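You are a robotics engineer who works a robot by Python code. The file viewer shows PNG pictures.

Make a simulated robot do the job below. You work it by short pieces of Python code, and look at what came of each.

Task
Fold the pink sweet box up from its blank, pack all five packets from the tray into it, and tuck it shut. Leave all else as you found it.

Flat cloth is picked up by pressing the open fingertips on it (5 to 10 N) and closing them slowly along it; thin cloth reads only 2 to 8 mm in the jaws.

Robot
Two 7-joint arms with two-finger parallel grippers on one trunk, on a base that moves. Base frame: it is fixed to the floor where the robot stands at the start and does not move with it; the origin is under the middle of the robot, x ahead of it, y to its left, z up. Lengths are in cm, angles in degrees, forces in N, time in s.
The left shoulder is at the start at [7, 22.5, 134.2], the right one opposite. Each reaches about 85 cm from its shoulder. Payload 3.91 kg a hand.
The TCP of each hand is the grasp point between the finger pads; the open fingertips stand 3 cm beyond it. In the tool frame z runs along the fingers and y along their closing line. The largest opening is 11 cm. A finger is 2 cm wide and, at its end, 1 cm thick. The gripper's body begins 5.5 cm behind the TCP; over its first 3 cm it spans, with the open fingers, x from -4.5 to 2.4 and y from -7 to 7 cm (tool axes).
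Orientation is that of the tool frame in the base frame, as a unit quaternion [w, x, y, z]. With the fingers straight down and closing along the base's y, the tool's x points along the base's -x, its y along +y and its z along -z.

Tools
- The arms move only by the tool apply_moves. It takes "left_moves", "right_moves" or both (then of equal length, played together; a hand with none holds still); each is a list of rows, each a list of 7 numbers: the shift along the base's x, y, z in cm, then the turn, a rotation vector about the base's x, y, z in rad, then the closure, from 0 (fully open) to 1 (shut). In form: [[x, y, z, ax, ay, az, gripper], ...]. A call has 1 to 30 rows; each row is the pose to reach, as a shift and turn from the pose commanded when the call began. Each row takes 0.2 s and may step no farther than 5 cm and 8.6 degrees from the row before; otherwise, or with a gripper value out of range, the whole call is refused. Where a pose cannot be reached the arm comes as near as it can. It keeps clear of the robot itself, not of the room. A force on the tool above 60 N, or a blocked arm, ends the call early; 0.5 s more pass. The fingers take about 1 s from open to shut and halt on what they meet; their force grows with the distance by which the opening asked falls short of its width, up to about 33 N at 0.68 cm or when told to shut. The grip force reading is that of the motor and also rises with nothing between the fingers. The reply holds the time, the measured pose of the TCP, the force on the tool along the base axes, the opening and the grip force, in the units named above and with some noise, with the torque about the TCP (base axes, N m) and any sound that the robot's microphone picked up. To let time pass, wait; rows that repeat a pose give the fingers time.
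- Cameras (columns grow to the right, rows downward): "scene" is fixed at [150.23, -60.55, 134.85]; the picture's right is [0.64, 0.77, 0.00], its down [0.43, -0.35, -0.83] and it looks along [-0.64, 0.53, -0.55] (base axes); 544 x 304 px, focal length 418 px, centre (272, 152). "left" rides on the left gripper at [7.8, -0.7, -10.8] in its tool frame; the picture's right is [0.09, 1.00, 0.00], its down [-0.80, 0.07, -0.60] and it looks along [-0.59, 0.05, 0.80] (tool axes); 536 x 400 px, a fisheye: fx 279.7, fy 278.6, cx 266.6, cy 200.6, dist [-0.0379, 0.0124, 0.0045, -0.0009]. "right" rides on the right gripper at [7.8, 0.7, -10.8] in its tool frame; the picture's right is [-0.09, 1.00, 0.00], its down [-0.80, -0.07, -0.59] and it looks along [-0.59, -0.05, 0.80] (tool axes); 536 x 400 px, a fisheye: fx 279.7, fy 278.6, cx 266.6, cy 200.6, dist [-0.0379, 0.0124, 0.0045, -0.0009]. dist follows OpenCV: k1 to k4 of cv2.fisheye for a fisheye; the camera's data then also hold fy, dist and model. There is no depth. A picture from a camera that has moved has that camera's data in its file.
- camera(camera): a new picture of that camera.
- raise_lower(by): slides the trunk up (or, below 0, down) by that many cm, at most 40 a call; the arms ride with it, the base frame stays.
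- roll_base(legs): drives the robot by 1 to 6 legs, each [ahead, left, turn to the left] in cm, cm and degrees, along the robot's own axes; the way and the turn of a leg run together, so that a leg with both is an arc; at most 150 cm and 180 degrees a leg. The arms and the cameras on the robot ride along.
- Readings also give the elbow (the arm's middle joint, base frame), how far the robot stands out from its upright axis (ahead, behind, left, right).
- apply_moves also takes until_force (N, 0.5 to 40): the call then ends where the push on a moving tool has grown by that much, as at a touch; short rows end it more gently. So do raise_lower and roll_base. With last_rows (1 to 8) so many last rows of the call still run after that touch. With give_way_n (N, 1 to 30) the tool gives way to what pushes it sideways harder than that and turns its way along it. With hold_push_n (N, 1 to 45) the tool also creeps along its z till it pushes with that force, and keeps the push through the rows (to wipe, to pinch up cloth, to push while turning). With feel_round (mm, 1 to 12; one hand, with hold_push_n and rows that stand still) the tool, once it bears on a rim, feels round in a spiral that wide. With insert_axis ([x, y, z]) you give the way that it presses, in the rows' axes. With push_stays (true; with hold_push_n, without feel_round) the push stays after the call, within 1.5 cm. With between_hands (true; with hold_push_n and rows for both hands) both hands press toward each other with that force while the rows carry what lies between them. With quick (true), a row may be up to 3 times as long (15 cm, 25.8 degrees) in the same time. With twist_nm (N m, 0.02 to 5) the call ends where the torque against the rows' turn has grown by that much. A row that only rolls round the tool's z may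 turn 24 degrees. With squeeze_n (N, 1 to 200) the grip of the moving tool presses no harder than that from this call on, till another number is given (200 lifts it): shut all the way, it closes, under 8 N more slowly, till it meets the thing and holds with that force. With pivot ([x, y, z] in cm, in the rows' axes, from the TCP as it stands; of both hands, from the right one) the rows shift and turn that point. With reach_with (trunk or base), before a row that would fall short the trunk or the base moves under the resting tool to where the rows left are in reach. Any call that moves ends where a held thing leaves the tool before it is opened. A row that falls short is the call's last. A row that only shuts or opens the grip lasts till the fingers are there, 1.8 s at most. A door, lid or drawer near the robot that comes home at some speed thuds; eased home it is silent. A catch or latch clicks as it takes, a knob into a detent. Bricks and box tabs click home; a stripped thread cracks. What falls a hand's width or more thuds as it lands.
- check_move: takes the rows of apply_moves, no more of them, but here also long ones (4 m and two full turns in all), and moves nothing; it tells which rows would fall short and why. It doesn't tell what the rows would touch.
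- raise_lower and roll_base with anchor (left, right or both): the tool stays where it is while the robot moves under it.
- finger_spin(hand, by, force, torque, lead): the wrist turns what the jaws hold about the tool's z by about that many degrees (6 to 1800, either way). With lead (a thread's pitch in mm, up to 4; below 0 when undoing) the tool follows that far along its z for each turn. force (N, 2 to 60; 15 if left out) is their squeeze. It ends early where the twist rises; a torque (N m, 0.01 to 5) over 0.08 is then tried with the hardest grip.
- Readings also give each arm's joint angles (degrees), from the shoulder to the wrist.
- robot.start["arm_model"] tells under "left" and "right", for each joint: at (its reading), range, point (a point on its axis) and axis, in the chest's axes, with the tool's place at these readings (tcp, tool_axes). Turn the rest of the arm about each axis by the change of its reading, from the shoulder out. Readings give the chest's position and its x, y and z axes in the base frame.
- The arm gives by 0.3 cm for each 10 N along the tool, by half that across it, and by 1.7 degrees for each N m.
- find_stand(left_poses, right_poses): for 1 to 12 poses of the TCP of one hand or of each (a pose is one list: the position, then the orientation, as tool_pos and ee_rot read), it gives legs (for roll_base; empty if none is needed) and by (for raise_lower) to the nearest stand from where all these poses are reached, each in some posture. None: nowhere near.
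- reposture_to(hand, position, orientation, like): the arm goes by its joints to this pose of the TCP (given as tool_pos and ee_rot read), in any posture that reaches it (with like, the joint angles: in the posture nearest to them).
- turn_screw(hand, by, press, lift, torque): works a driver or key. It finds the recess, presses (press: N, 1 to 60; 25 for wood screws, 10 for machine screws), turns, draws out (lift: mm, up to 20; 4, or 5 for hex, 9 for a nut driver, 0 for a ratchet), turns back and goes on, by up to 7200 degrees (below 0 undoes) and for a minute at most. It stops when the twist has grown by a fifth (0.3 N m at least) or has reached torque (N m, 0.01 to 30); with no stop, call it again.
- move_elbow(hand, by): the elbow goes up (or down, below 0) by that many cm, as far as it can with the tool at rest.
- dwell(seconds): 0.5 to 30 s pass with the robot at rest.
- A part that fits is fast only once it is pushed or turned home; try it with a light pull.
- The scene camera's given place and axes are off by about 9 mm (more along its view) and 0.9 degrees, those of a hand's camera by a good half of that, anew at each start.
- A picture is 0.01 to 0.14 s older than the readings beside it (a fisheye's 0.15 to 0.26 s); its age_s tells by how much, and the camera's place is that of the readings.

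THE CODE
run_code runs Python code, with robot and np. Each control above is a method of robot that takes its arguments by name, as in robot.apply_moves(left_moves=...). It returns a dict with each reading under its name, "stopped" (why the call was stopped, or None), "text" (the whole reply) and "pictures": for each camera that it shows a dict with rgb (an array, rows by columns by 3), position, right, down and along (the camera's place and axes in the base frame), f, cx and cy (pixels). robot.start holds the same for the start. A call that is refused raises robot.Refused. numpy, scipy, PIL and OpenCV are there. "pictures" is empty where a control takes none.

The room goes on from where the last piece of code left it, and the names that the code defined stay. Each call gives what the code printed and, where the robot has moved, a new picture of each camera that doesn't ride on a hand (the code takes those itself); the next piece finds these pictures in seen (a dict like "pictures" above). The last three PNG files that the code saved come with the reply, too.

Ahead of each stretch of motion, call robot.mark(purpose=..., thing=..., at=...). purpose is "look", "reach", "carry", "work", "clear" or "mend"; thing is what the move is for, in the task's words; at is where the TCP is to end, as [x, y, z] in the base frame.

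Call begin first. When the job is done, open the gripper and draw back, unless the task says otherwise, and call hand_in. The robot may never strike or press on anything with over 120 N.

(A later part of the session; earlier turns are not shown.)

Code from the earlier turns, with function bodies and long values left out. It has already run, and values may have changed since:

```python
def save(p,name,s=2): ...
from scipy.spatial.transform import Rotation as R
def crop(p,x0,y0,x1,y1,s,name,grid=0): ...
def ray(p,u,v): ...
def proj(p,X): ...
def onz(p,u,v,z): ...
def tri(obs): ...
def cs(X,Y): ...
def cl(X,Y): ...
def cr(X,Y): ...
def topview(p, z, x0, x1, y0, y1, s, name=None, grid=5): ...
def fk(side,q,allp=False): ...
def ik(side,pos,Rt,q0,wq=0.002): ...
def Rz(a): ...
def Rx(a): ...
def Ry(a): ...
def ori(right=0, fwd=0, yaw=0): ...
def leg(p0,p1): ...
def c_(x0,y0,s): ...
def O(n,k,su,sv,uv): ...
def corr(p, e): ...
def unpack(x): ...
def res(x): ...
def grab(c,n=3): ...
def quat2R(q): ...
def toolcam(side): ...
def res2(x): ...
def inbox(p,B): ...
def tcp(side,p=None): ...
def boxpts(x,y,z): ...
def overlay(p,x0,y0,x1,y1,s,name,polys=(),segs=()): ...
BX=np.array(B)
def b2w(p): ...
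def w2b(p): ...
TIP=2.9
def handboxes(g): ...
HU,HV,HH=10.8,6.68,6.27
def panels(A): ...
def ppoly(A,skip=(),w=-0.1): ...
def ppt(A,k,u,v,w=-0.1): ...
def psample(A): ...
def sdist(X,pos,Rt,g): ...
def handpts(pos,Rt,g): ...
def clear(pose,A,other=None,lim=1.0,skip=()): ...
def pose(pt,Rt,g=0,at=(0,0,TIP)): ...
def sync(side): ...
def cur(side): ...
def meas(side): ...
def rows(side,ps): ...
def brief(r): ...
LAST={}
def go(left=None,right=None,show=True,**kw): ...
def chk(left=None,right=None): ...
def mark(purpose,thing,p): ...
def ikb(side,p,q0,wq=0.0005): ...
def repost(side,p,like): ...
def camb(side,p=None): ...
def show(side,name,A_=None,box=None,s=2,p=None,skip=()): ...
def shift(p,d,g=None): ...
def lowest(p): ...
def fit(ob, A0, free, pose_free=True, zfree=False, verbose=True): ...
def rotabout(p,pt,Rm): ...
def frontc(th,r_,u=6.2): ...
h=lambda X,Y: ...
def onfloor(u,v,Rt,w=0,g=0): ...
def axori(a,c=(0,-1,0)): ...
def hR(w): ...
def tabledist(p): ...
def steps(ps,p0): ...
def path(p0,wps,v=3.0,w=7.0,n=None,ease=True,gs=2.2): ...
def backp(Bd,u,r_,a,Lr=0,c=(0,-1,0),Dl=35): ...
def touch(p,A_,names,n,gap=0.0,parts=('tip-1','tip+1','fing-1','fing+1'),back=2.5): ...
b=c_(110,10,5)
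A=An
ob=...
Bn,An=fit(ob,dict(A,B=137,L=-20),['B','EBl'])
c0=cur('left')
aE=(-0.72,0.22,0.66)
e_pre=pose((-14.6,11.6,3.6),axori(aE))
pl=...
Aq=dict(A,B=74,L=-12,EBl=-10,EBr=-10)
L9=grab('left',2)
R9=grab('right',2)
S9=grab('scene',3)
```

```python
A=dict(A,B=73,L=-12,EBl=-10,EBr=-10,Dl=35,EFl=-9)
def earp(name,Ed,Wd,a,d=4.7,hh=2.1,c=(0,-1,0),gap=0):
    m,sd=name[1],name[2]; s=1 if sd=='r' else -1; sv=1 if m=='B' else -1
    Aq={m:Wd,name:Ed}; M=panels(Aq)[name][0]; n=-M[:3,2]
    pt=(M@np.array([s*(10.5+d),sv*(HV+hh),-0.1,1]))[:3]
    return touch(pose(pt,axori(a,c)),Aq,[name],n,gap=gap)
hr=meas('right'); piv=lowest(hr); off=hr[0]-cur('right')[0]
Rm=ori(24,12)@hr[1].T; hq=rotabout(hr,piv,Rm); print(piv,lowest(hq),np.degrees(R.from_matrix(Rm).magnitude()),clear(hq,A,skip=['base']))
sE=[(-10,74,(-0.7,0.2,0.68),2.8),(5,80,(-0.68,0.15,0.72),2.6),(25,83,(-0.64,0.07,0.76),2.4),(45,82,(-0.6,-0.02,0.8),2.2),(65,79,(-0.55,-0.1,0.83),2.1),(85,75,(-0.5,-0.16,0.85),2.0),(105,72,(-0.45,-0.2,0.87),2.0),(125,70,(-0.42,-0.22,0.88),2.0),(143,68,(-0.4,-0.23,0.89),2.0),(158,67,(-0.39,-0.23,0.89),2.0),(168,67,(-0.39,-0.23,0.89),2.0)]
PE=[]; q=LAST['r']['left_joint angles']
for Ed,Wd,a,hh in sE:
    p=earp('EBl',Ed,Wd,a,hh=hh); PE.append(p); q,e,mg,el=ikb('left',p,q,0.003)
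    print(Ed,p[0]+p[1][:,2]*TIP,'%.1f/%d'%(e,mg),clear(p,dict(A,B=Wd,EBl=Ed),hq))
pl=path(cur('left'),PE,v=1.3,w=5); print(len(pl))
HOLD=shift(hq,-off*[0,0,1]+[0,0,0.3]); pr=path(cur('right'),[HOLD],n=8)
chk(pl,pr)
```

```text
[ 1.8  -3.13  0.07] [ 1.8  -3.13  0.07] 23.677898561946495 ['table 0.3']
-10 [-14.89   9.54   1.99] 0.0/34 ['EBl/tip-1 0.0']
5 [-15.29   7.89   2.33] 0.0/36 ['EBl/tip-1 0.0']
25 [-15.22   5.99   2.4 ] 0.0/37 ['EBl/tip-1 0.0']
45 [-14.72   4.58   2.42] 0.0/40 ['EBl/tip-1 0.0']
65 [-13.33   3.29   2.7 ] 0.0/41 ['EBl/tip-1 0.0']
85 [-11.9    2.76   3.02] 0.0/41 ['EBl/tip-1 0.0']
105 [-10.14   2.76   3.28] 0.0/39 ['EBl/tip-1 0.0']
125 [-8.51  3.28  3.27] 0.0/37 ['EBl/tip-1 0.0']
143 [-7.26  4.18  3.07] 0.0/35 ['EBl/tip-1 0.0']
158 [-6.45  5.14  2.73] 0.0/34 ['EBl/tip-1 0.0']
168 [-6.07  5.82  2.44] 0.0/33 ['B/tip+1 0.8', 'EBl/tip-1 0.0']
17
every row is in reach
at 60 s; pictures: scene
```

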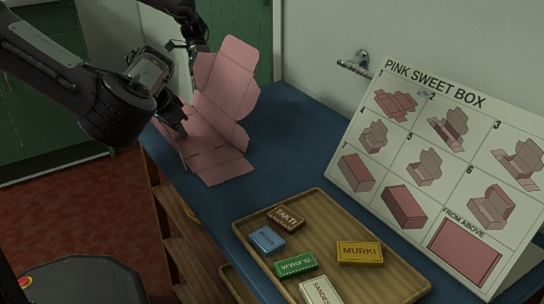

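```python
HOLD=shift(hq,-off+[0.2,0,0.2]); pr=path(cur('right'),[HOLD],n=8)
mark('work','left back ear of the pink sweet box',pl[-1])
r=go(pl+[pl[-1]]*4,pr)
Aq=dict(A,B=67,EBl=168)
L9=grab('left',1);S9=grab('scene',2)
show('left','l.png',Aq,p=L9); show('scene','s.png',Aq,box=(110,10,320,200),s=5,p=S9);
```

```text
left off [-0.25 -0.23 -0.11] 0.1 deg
  right off [-0.45  0.08  0.83] 0.7 deg
t=64.7 stopped=None
 left tip [-6.2   5.59  2.31] F [-0.09 -0.11  0.9 ] gap 0.00 grip 26.0 q [ 69  41 -98  92 -40 -12 140]
 right tip [ 1.01 -2.4   0.54] F [ 0.11 -0.99 17.2 ] gap 0.00 grip 25.6 q [ 44  33 -72  93 -53 -26 118]
 | left_mean force: [-0.46, -0.5, 0.2]
 | right_mean force: [-0.01, -0.26, 17.05]
 | left joints allow a turn about the tool's z of: [340.0, -110.0]
 | right joints allow a turn about the tool's z of: [110.0, -330.0]
 | chest position: [51.67, -61.94, 122.3]
at 65 s; pictures: scene, l.png, s.png
```

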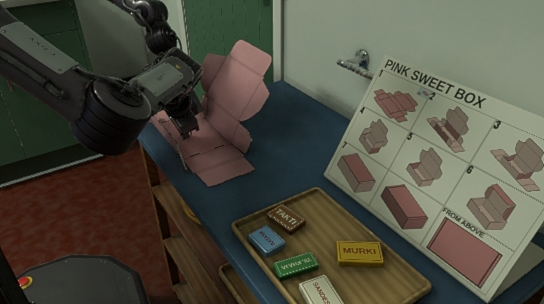

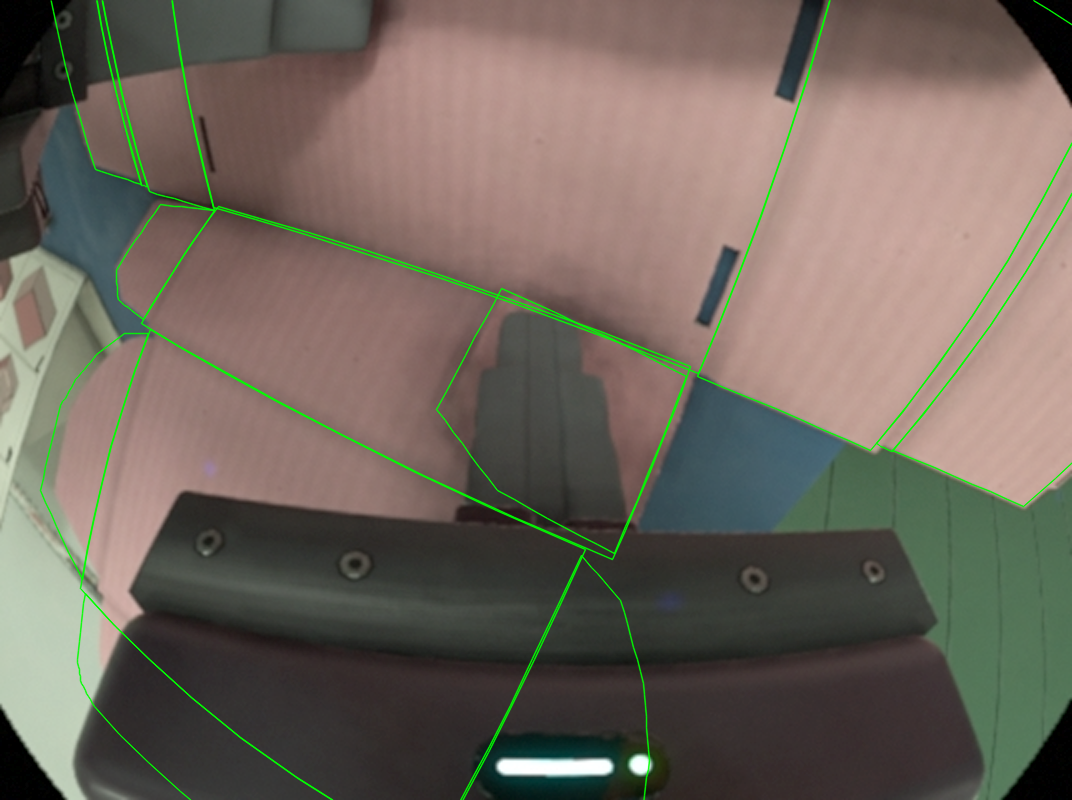

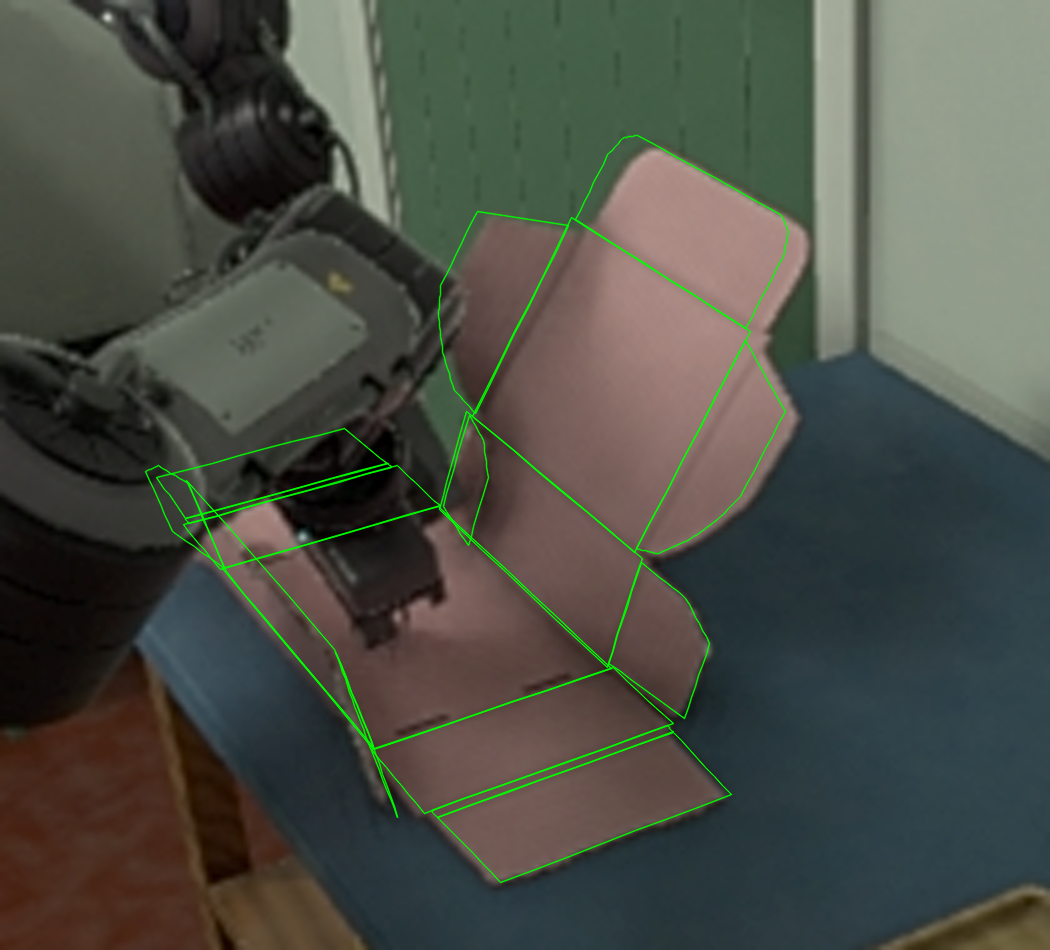

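```python
hq=meas('right')
sF=[(-9,79,(-0.5,-0.3,0.8),2.7),(5,84,(-0.5,-0.28,0.8),2.5),(25,87,(-0.5,-0.22,0.83),2.3),(45,86,(-0.48,-0.16,0.85),2.2),(65,83,(-0.46,-0.1,0.87),2.1),(85,80,(-0.44,-0.05,0.89),2.0),(105,77,(-0.42,-0.02,0.9),2.0),(125,75,(-0.41,0,0.9),2.0),(143,73,(-0.4,0,0.9),2.0),(158,72,(-0.4,0,0.9),2.0),(170,72,(-0.4,0,0.9),2.0)]
A=dict(A,EBl=86,B=72)
PF=[]; q=LAST['r']['left_joint angles']
for Ed,Wd,a,hh in sF:
    p=earp('EFl',Ed,Wd,a,hh=hh); PF.append(p); q,e,mg,el=ikb('left',p,q,0.003)
    print(Ed,p[0]+p[1][:,2]*TIP,'%.1f/%d'%(e,mg),clear(p,dict(A,F=Wd,EFl=Ed),hq))
f_pre=shift(PF[0],(-0.3,-1.0,0))
pl=path(cur('left'),[PE[7],pose((-12.3,1.5,2.9),axori((-0.44,-0.22,0.87))),pose((-18.6,-5.5,2.6),axori((-0.48,-0.26,0.83))),pose((-18.5,-9.8,2.4),axori((-0.5,-0.3,0.8))),f_pre],v=2.6)
for p in pl: print(p[0]+p[1][:,2]*TIP,clear(p,A,hq))
chk(pl+PF)
```

```text
-9 [-14.98  -8.94   2.21] 0.0/23 ['EFl/tip+1 0.0']
5 [-15.28  -7.62   2.32] 0.0/26 ['EFl/tip-1 0.0']
25 [-15.17  -5.7    2.25] 0.0/30 ['EFl/tip-1 0.0']
45 [-14.6   -4.29   2.27] 0.0/35 ['EFl/tip-1 0.0']
65 [-13.45  -3.16   2.45] 0.0/38 ['EFl/tip-1 0.0']
85 [-11.74  -2.49   2.67] 0.0/32 ['EFl/tip-1 0.0']
105 [-10.23  -2.46   2.93] 0.0/28 ['EFl/tip-1 0.0']
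125 [-8.72 -2.86  2.99] 0.0/26 ['EFl/tip-1 0.0']
143 [-7.37 -3.77  2.88] 0.0/26 ['EFl/tip-1 0.0']
158 [-6.52 -4.73  2.64] 0.0/26 ['EFl/tip-1 0.0']
170 [-6.05 -5.56  2.37] 0.0/27 ['F/tip+1 0.7', 'EFl/tip-1 0.0']
[-6.6   5.11  2.75] ['EBl/fing+1 0.7', 'Dl/motor 1.0']
[-8.21  3.5   3.25] ['EBl/fing+1 -0.4']
[-10.27   2.43   3.13] ['EBl/tip-1 -0.5']
[-12.38   1.45   2.89] ['EBl/tip-1 0.6']
[-14.29   0.13   2.8 ] []
[-16.11  -1.33   2.74] []
[-17.68  -3.04   2.69] []
[-18.58  -5.14   2.62] []
[-18.56  -7.44   2.53] ['EFl/tip-1 0.9']
[-18.51  -9.73   2.42] []
[-16.22  -9.93   2.25] ['EFl/tip+1 0.8']
[-15.28  -9.94   2.21] ['EFl/tip+1 0.9']
every row is in reach
at 65 s; pictures: scene
```

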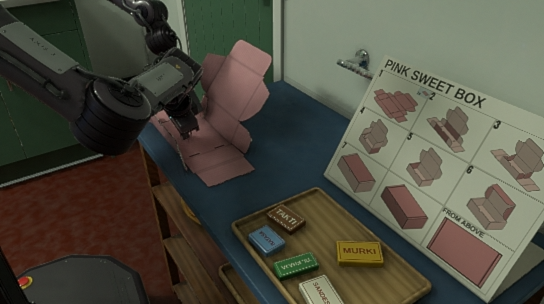

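```python
mark('reach','left front ear of the pink sweet box',f_pre)
r=go(pl)
L9=grab('left',2);S9=grab('scene',2)
show('left','l.png',A,p=L9); show('scene','s.png',A,box=(110,10,320,200),s=5,p=S9);
```

```text
left off [-0.14 -0.16 -0.02] 0.3 deg
t=67.5 stopped=None
 left tip [-15.46 -10.19   2.17] F [-0.23  0.28 -0.3 ] gap 0.00 grip 25.8 q [  56   75 -107  122  -12  -17  121]
 right tip [ 1.01 -2.4   0.54] F [ 0.51 -0.04 16.7 ] gap 0.00 grip 25.9 q [ 44  33 -72  93 -53 -25 118]
 | left joints allow a turn about the tool's z of: [300.0, -50.0]
 | chest position: [51.63, -62.06, 122.42]
at 68 s; pictures: scene, l.png, s.png
```

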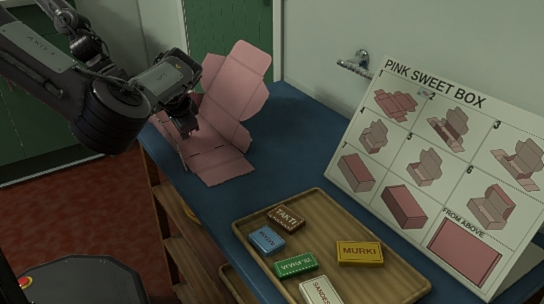

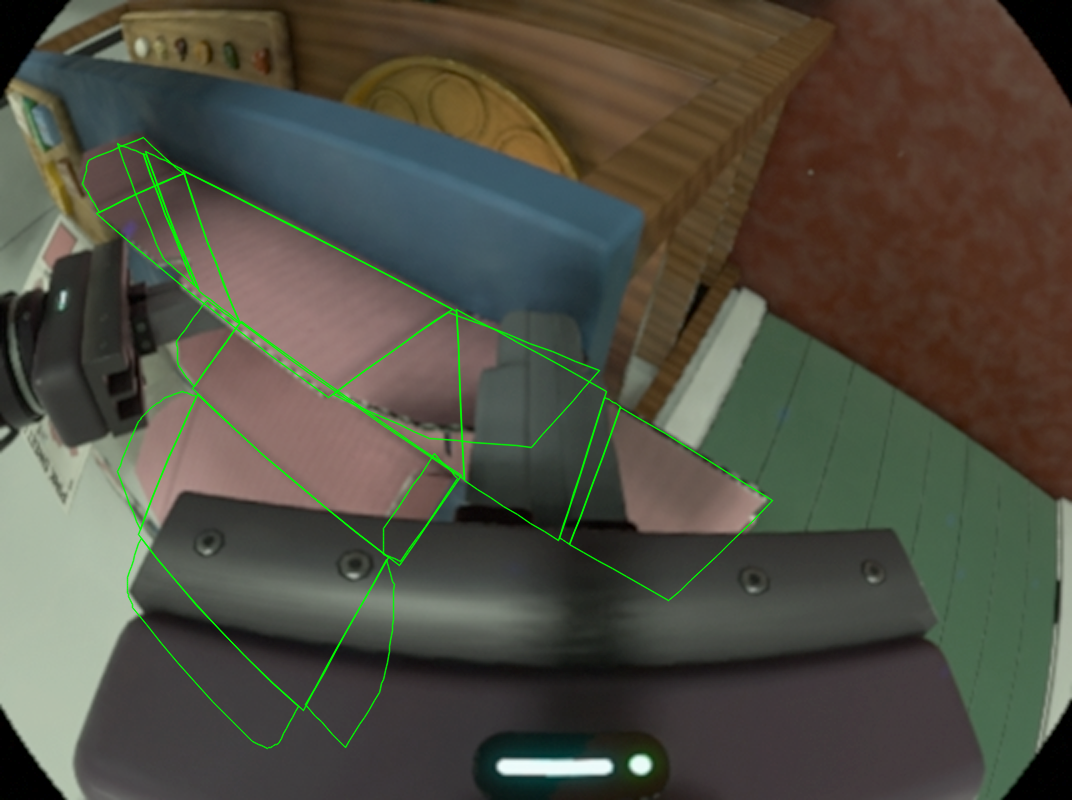

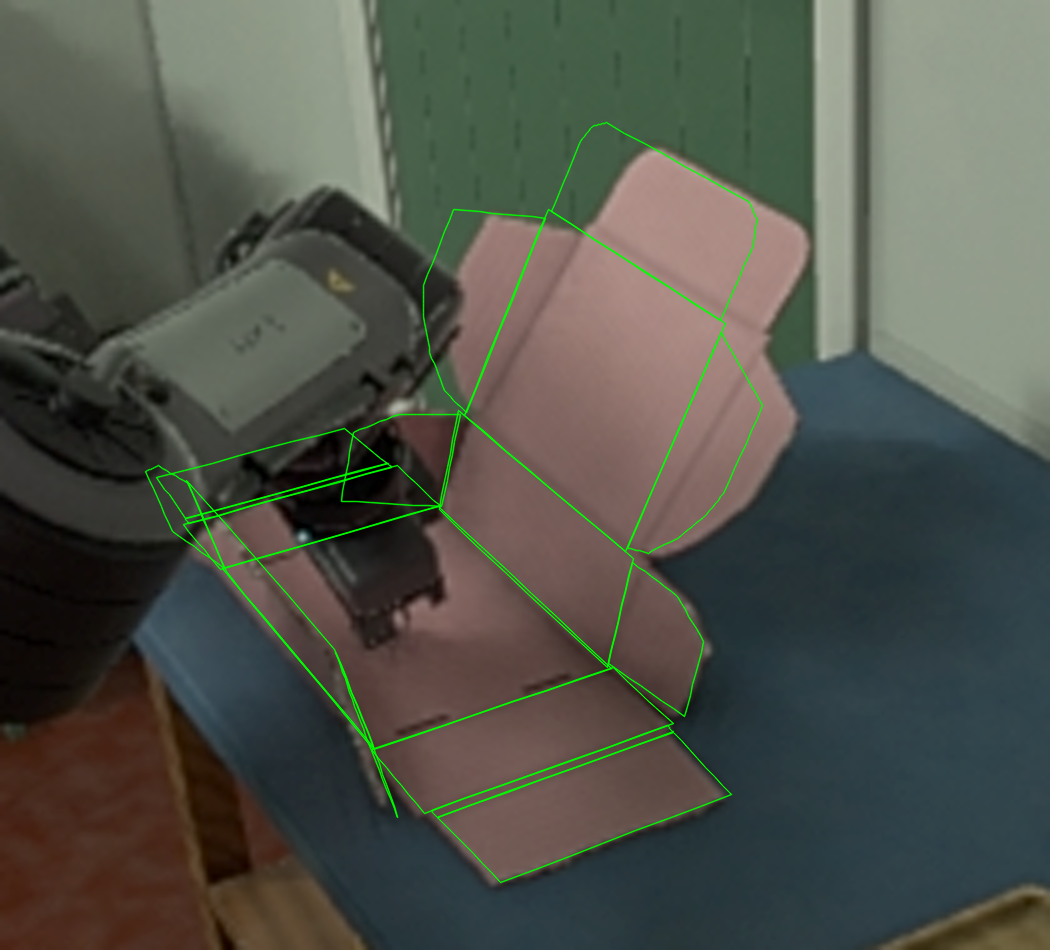

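```python
A=dict(A,B=65,L=-13,EBl=83)
pl=path(cur('left'),[shift(p,(0.15,0.0,0)) for p in PF],v=1.3,w=5)
mark('work','left front ear of the pink sweet box',pl[-1])
r=go(pl+[pl[-1]]*4)
Aq=dict(A,F=72,EFl=168)
L9=grab('left',1);R9=grab('right',1)
show('left','l.png',Aq,p=L9); show('right','r.png',Aq,p=R9);
```

```text
left off [-0.08 -0.16 -0.15] 0.2 deg
t=71.4 stopped=None
 left tip [-6.21 -5.78  2.26] F [0.52 1.67 0.  ] gap 0.00 grip 25.4 q [  68   46 -100  105  -47   -8  146]
 right tip [ 1.   -2.39  0.54] F [ 0.81 -0.92 17.6 ] gap 0.00 grip 25.5 q [ 44  33 -72  94 -53 -26 118]
 | left_mean force: [-0.17, 1.51, 0.8]
 | right_mean force: [0.08, -0.53, 17.74]
 | left joints allow a turn about the tool's z of: [340.0, -30.0]
 | chest position: [51.75, -61.94, 122.16]
at 71 s; pictures: scene, l.png, r.png
```

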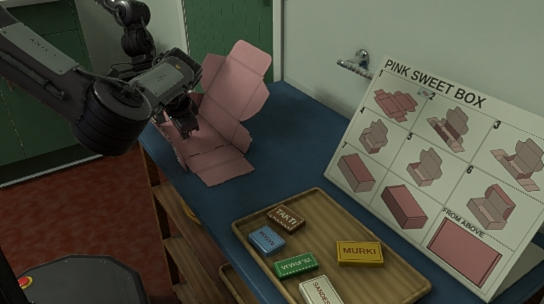

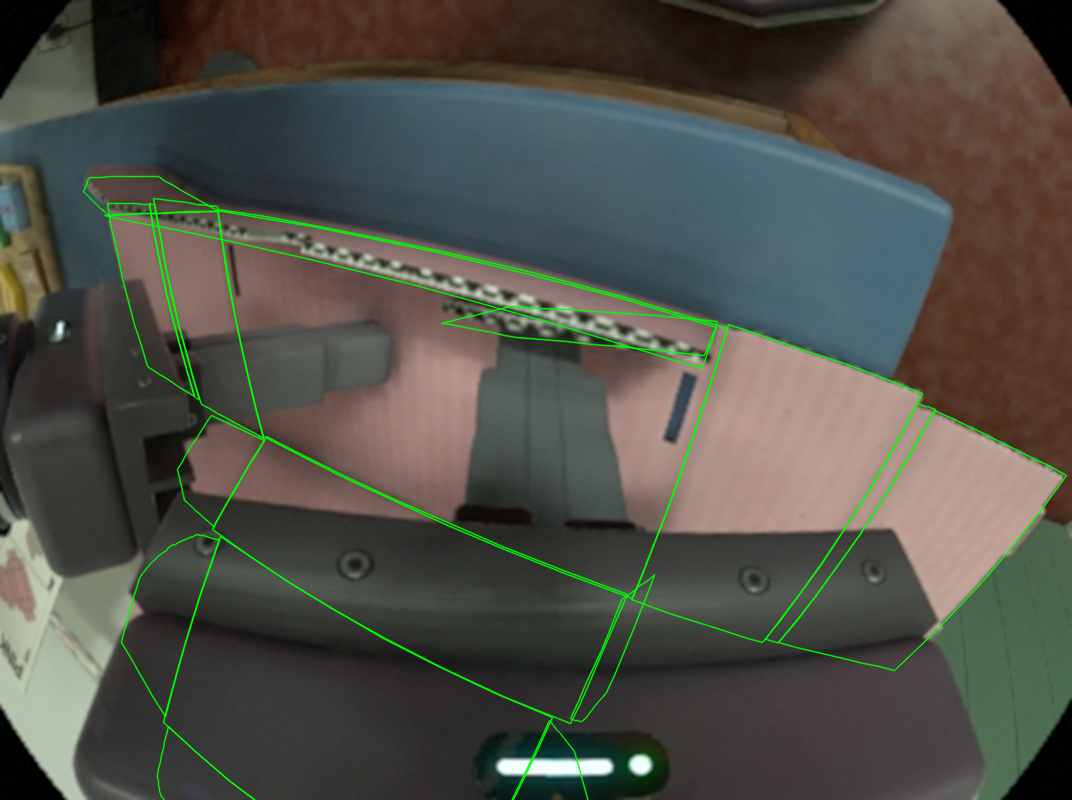

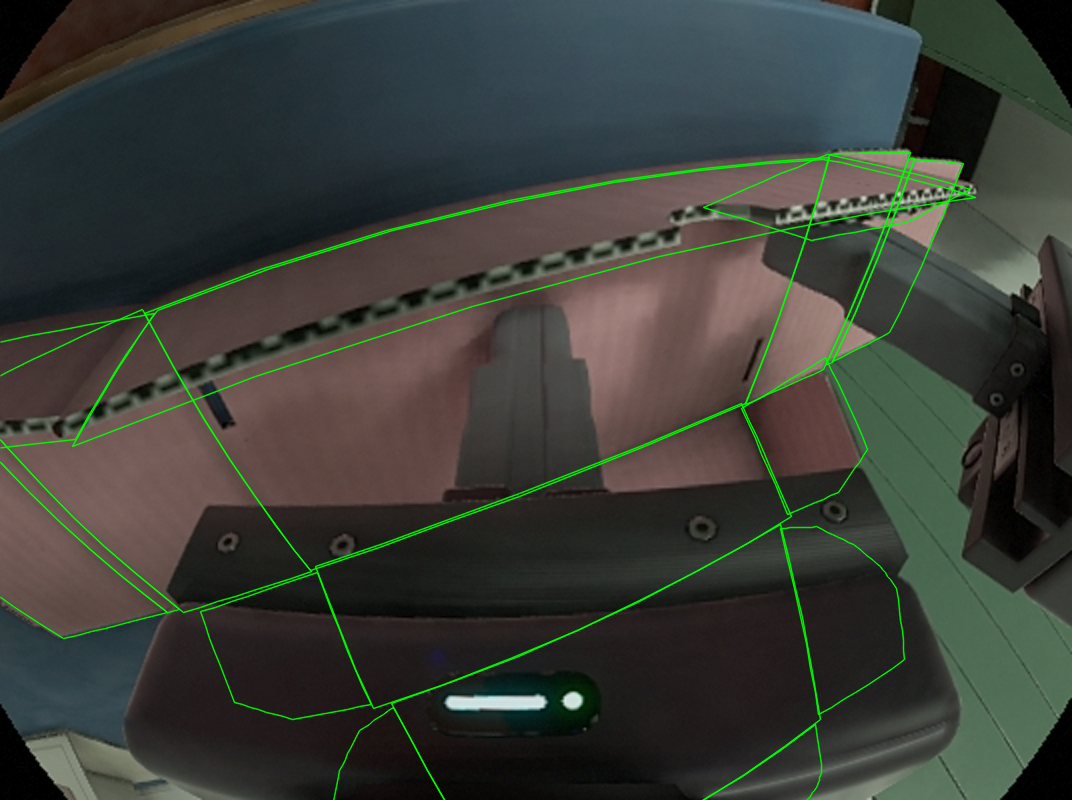

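```python
A=dict(A,F=71,EFl=87,EBl=85,B=65,L=-13)
RHl=ori(-10,12)
def hL(w): return onfloor(-3.8,-1.2,RHl,w)
c0=cur('left'); c1=cur('right')
pl=path(c0,[pose((-7.0,-4.2,4.8),ori(-23,1)),pose((-6.6,-2.6,8.3),ori(-20,4)),pose((-4.6,-1.5,6.0),ori(-13,10)),hL(0.7)],n=12)+[hL(w) for w in (0.25,-0.2,-0.55,-0.8)]
mir=lambda a:(-a[0],a[1],a[2])
sB=[(-10,66,(0.68,0.05,0.73),3.0),(5,76,(0.67,0.02,0.74),2.7),(25,80,(0.64,-0.03,0.76),2.4),(45,79,(0.6,-0.08,0.8),2.2),(65,76,(0.55,-0.13,0.83),2.1),(85,72,(0.5,-0.17,0.85),2.0),(105,69,(0.45,-0.2,0.87),2.0),(125,67,(0.42,-0.22,0.88),2.0),(143,65,(0.4,-0.23,0.89),2.0),(158,64,(0.39,-0.23,0.89),2.0),(170,64,(0.39,-0.23,0.89),2.0)]
PE=[]; q=LAST['r']['right_joint angles']; hl=hL(0)
for Ed,Wd,a,hh in sB:
    p=earp('EBr',Ed,Wd,a,hh=hh); PE.append(p); q,e,mg,el=ikb('right',p,q,0.003)
    print(Ed,p[0]+p[1][:,2]*TIP,'%.1f/%d'%(e,mg),clear(p,dict(A,B=Wd,EBr=Ed),hl))
e_pre=shift(PE[0],(0.4,1.0,0))
pr=[c1]*3+path(c1,[shift(c1,(0.3,0.3,2.5)),pose((10,0.5,4.0),ori(30,8)),pose((18.8,6.5,3.0),axori((0.65,0,0.76))),pose((18.6,11.0,2.5),axori((0.68,0.05,0.73))),e_pre],v=2.8)
n=max(len(pl),len(pr)); pl+=[pl[-1]]*(n-len(pl)); pr+=[pr[-1]]*(n-len(pr))
for a_,b_ in zip(pl,pr): print(clear(a_,A,skip=['base']),clear(b_,A,a_,skip=['base']))
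chk(pl,pr); chk(None,pr+PE)
```

```text
-10 [14.77 10.48  1.49] 0.0/28 ['EBr/tip+1 0.0']
5 [15.31  8.35  2.27] 0.0/38 ['EBr/tip+1 0.0']
25 [15.27  6.22  2.42] 0.0/38 ['EBr/tip+1 0.0']
45 [14.63  4.63  2.54] 0.0/39 ['EBr/tip+1 0.0']
65 [13.42  3.48  2.86] 0.0/39 ['EBr/tip+1 0.0']
85 [11.87  2.92  3.22] 0.0/38 ['EBr/tip+1 0.0']
105 [10.03  2.97  3.47] 0.0/36 ['EBr/tip+1 0.0']
125 [8.53 3.45 3.44] 0.0/35 ['EBr/tip+1 0.0']
143 [7.23 4.38 3.18] 0.0/34 ['EBr/tip+1 0.0']
158 [6.43 5.33 2.79] 0.0/33 ['EBr/tip+1 0.0']
170 [6.01 6.11 2.4 ] 0.0/32 ['B/tip-1 0.6', 'EBr/tip+1 0.0']
[] ['table -0.7']
['EFl/fing+1 1.0'] ['table -0.7']
[] ['table -0.7']
[] ['table 0.3']
[] []
[] []
[] []
[] []
[] []
[] []
[] []
['EFl/body 0.9', 'table 0.8'] []
['EFl/body 0.4', 'table 0.4'] []
['EFl/body 0.0', 'table -0.1'] []
['EFl/body -0.2', 'table -0.4'] ['EBr/tip+1 0.9']
['EFl/body -0.2', 'table -0.7'] ['EBr/tip+1 0.9']
every row is in reach
every row is in reach
at 71 s; pictures: scene
```

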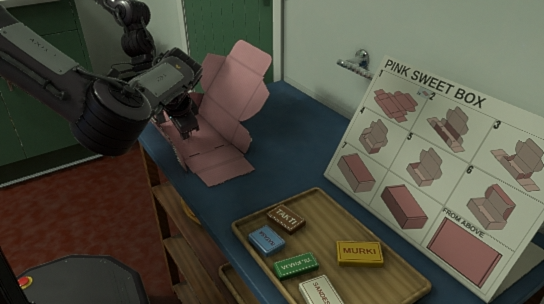

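```python
RHl=ori(-8,9)
def hL(w): return onfloor(-3.2,-1.0,RHl,w)
pl=path(c0,[pose((-7.0,-4.2,4.8),ori(-23,1)),pose((-7.0,-2.8,8.4),ori(-21,3))],n=5)
pl+=path(pl[-1],[pose((-4.6,-1.3,6.8),ori(-13,7)),hL(0.7)],n=8)+[hL(w) for w in (0.25,-0.2,-0.55,-0.8)]
pr=[c1]*5+path(c1,[shift(c1,(0.3,0.3,2.5)),pose((10,0.5,4.0),ori(30,8)),pose((18.8,6.5,3.0),axori((0.65,0,0.76))),pose((18.6,11.0,2.5),axori((0.68,0.05,0.73))),e_pre],v=2.9)
n=max(len(pl),len(pr)); pl+=[pl[-1]]*(n-len(pl)); pr+=[pr[-1]]*(n-len(pr))
print([(clear(a_,A,skip=['base']),clear(b_,A,a_,skip=['base'])) for a_,b_ in zip(pl,pr)])
mark('reach','right back ear of the pink sweet box',e_pre)
r=go(pl,pr)
L9=grab('left',1);R9=grab('right',1)
show('left','l.png',A,p=L9); show('right','r.png',A,p=R9);
```

```text
[([], ['table -0.7']), ([], ['table -0.7']), ([], ['table -0.7']), ([], ['table -0.7']), ([], ['table -0.7']), ([], ['table 0.3']), ([], []), ([], []), ([], []), ([], []), ([], []), ([], []), (['table 0.8'], []), (['table 0.4'], []), (['EFl/body 0.9', 'table -0.1'], []), (['EFl/body 0.7', 'table -0.4'], []), (['EFl/body 0.7', 'table -0.7'], ['EBr/tip+1 0.9']), (['EFl/body 0.7', 'table -0.7'], ['EBr/tip+1 0.9'])]
  left off [ 0.15 -0.02  0.74] 0.1 deg
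  right off [-0.25 -0.09  0.07] 0.2 deg
t=76.4 stopped=None
 left tip [-3.22 -1.05  0.31] F [-3.42 -2.7  22.  ] gap 0.00 grip 25.6 q [  73   26 -104   92  -57  -22  156]
 right tip [14.78 11.43  1.53] F [-0.68 -0.18  0.2 ] gap 0.00 grip 25.7 q [  70   10 -116   17  -49   62  109]
 | left joints allow a turn about the tool's z of: [350.0, -190.0]
 | right joints allow a turn about the tool's z of: [60.0, -340.0]
 | chest position: [51.85, -61.95, 122.24]
at 76 s; pictures: scene, l.png, r.png
```

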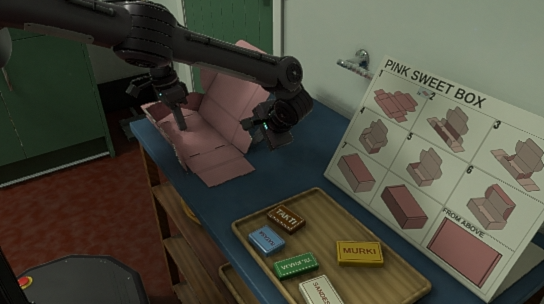

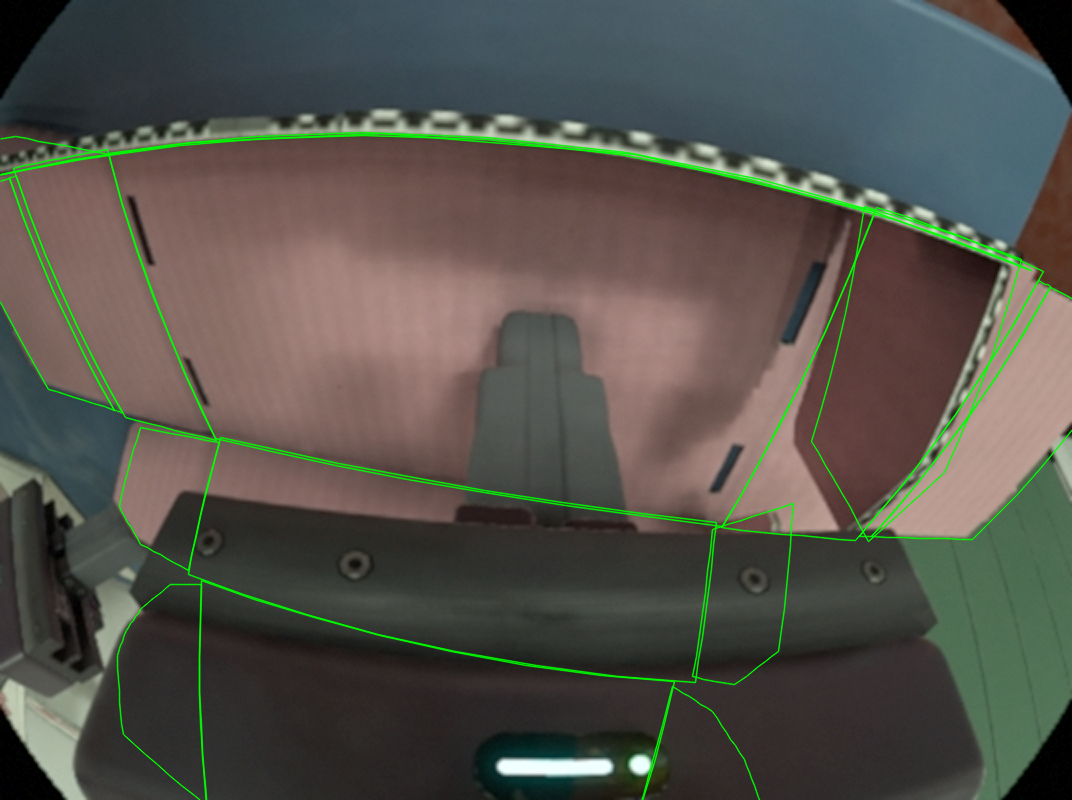

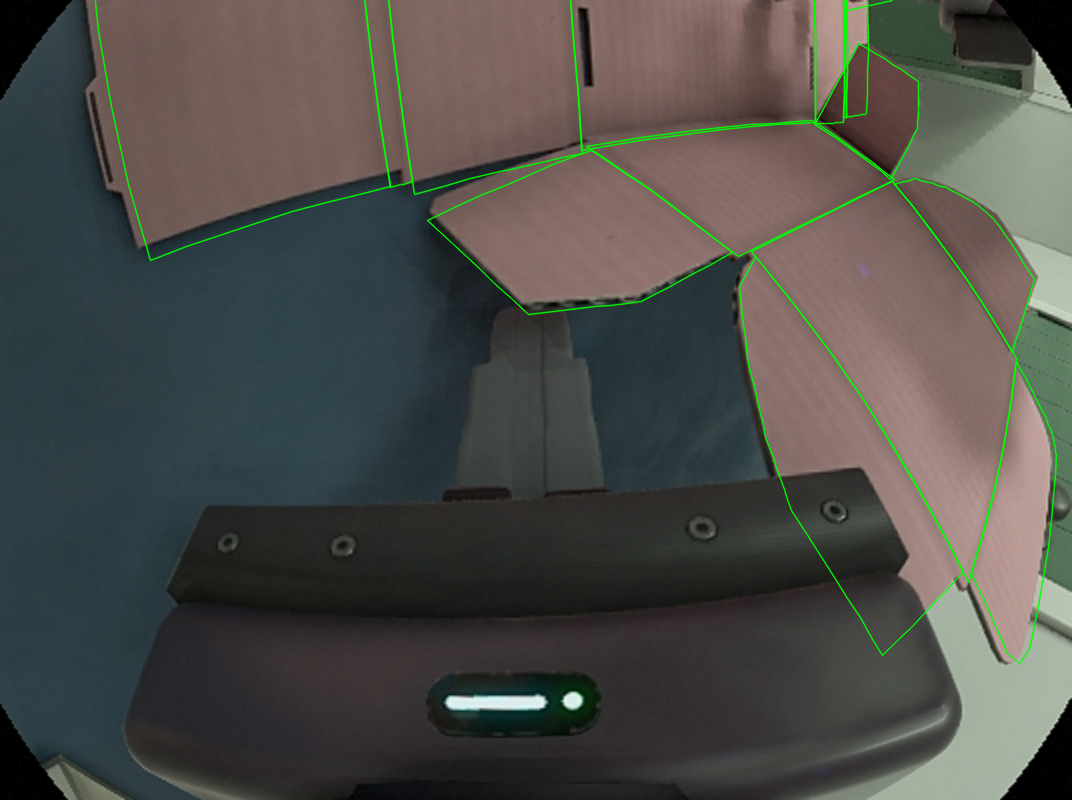

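```python
A=dict(A,EFl=91,EBl=87,F=70)
hl=meas('left')
pr=path(cur('right'),[shift(p,(0.2,0.05,0)) for p in PE],v=1.3,w=5)
mark('work','right back ear of the pink sweet box',pr[-1])
r=go(None,pr+[pr[-1]]*4)
R9=grab('right',1); show('right','r0.png',dict(A,B=64,EBr=168),p=R9)
A=dict(A,EBr=87)
sF=[(-12,71,(0.5,-0.3,0.8),2.9),(5,79,(0.5,-0.28,0.8),2.6),(25,83,(0.5,-0.22,0.83),2.3),(45,82,(0.48,-0.16,0.85),2.2),(65,79,(0.46,-0.1,0.87),2.1),(85,76,(0.44,-0.05,0.89),2.0),(105,73,(0.42,-0.02,0.9),2.0),(125,71,(0.41,0,0.9),2.0),(143,70,(0.4,0,0.9),2.0),(158,69,(0.4,0,0.9),2.0),(168,69,(0.4,0,0.9),2.0)]
PF=[earp('EFr',Ed,Wd,a,hh=hh) for Ed,Wd,a,hh in sF]
for s_,p in zip(sF,PF): print(s_[0],p[0]+p[1][:,2]*TIP,clear(p,dict(A,F=s_[1],EFr=s_[0]),hl))
f_pre=shift(PF[0],(0.4,-1.0,0))
pr=path(cur('right'),[PE[7],pose((12.4,1.7,3.1),axori((0.44,-0.22,0.87))),pose((18.9,-5.5,2.6),axori((0.48,-0.26,0.83))),pose((18.8,-10.5,2.3),axori((0.5,-0.3,0.8))),f_pre],v=2.6)
for p in pr: print(p[0]+p[1][:,2]*TIP,clear(p,A,hl))
chk(None,pr+PF)
```

```text
right off [-0.37 -0.16  0.14] 0.2 deg
t=81.0 stopped=None
 left tip [-3.22 -1.05  0.31] F [-2.34 -2.48 21.9 ] gap 0.00 grip 25.5 q [  73   26 -104   92  -57  -22  156]
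 right tip [5.77 5.92 2.43] F [ 0.21 -0.08  0.5 ] gap 0.00 grip 25.6 q [ 57  32 -77  81 -53 -14 121]
 | left_mean force: [-2.91, -1.68, 21.84]
 | right_mean force: [0.1, -0.57, 0.28]
 | right joints allow a turn about the tool's z of: [110.0, -330.0]
 | chest position: [51.72, -61.98, 122.34]
-12 [14.84 -9.71  1.92] ['EFr/tip-1 0.0']
5 [15.29 -7.93  2.31] ['EFr/tip+1 0.0']
25 [15.24 -6.01  2.3 ] ['EFr/tip+1 0.0']
45 [14.53 -4.39  2.44] ['EFr/tip+1 0.0']
65 [13.52 -3.37  2.68] ['EFr/tip+1 0.0']
85 [11.74 -2.69  2.96] ['EFr/tip+1 0.0']
105 [10.2  -2.69  3.21] ['EFr/tip+1 0.0']
125 [ 8.6  -3.16  3.23] ['EFr/tip+1 0.0']
143 [ 7.35 -3.96  3.02] ['EFr/tip+1 0.0']
158 [ 6.52 -4.87  2.74] ['EFr/tip+1 0.0']
168 [ 6.11 -5.57  2.47] ['F/tip-1 0.8', 'EFr/tip+1 0.0', 'hand/body 3.6']
[6.7  5.38 2.79] ['EBr/fing-1 0.6']
[8.31 3.61 3.43] ['EBr/fing-1 -0.6']
[10.52  2.53  3.3 ] ['EBr/tip+1 -0.5']
[12.74  1.48  3.07] []
[14.77  0.07  2.94] []
[16.67 -1.51  2.83] []
[18.24 -3.39  2.73] []
[18.9  -5.71  2.59] []
[18.86 -8.16  2.48] []
[ 18.72 -10.54   2.26] []
[ 16.24 -10.7    2.01] ['EFr/tip+1 0.6']
[ 15.24 -10.71   1.92] ['EFr/tip-1 0.8']
every row is in reach
at 81 s; pictures: scene, r0.png
```

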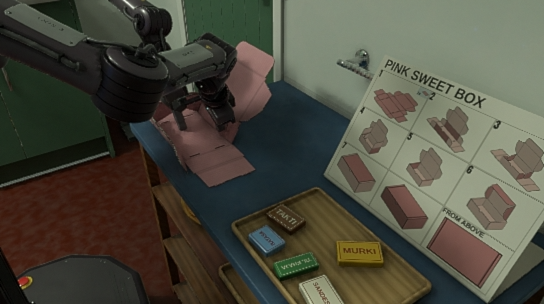

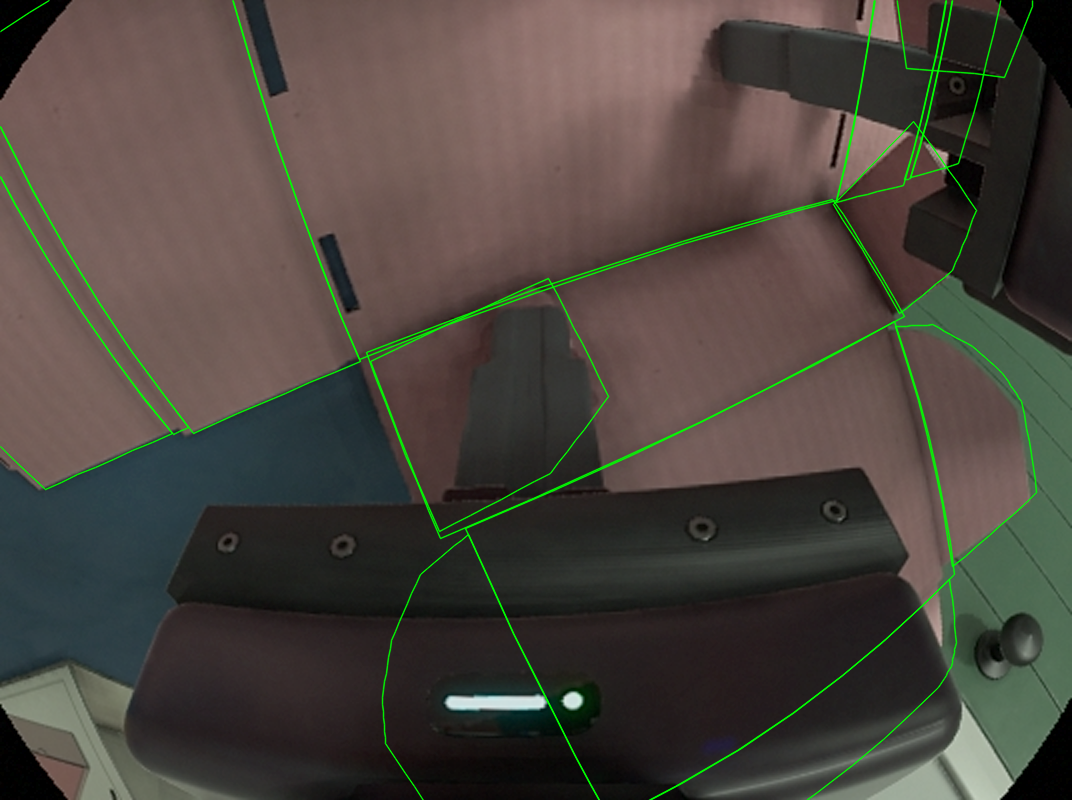

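```python
mark('reach','right front ear of the pink sweet box',f_pre)
r=go(None,pr,show=False)
R9=grab('right',1); show('right','r0.png',A,p=R9)
assert not r['stopped']
pr=path(cur('right'),[shift(p,(0.3,0.1,0)) for p in PF],v=1.3,w=5)
mark('work','right front ear of the pink sweet box',pr[-1])
r=go(None,pr+[pr[-1]]*4)
R9=grab('right',1); show('right','r.png',dict(A,F=69,EFr=168),p=R9); show('left','l.png',dict(A,F=69,EFr=168));
```

```text
right off [-0.37 -0.25  0.02] 0.2 deg
t=87.6 stopped=None
 left tip [-3.21 -1.03  0.31] F [-2.71 -2.72 22.1 ] gap 0.00 grip 25.7 q [  73   26 -104   92  -57  -22  155]
 right tip [ 5.95 -5.52  2.49] F [-0.87  1.51 -0.5 ] gap 0.00 grip 26.2 q [ 54  39 -78  95 -63 -10 130]
 | left_mean force: [-2.9, -1.56, 21.88]
 | right_mean force: [0.3, 0.67, 0.49]
 | right joints allow a turn about the tool's z of: [50.0, -330.0]
 | chest position: [51.74, -62.0, 122.35]
at 88 s; pictures: scene, r0.png, r.png, l.png
```

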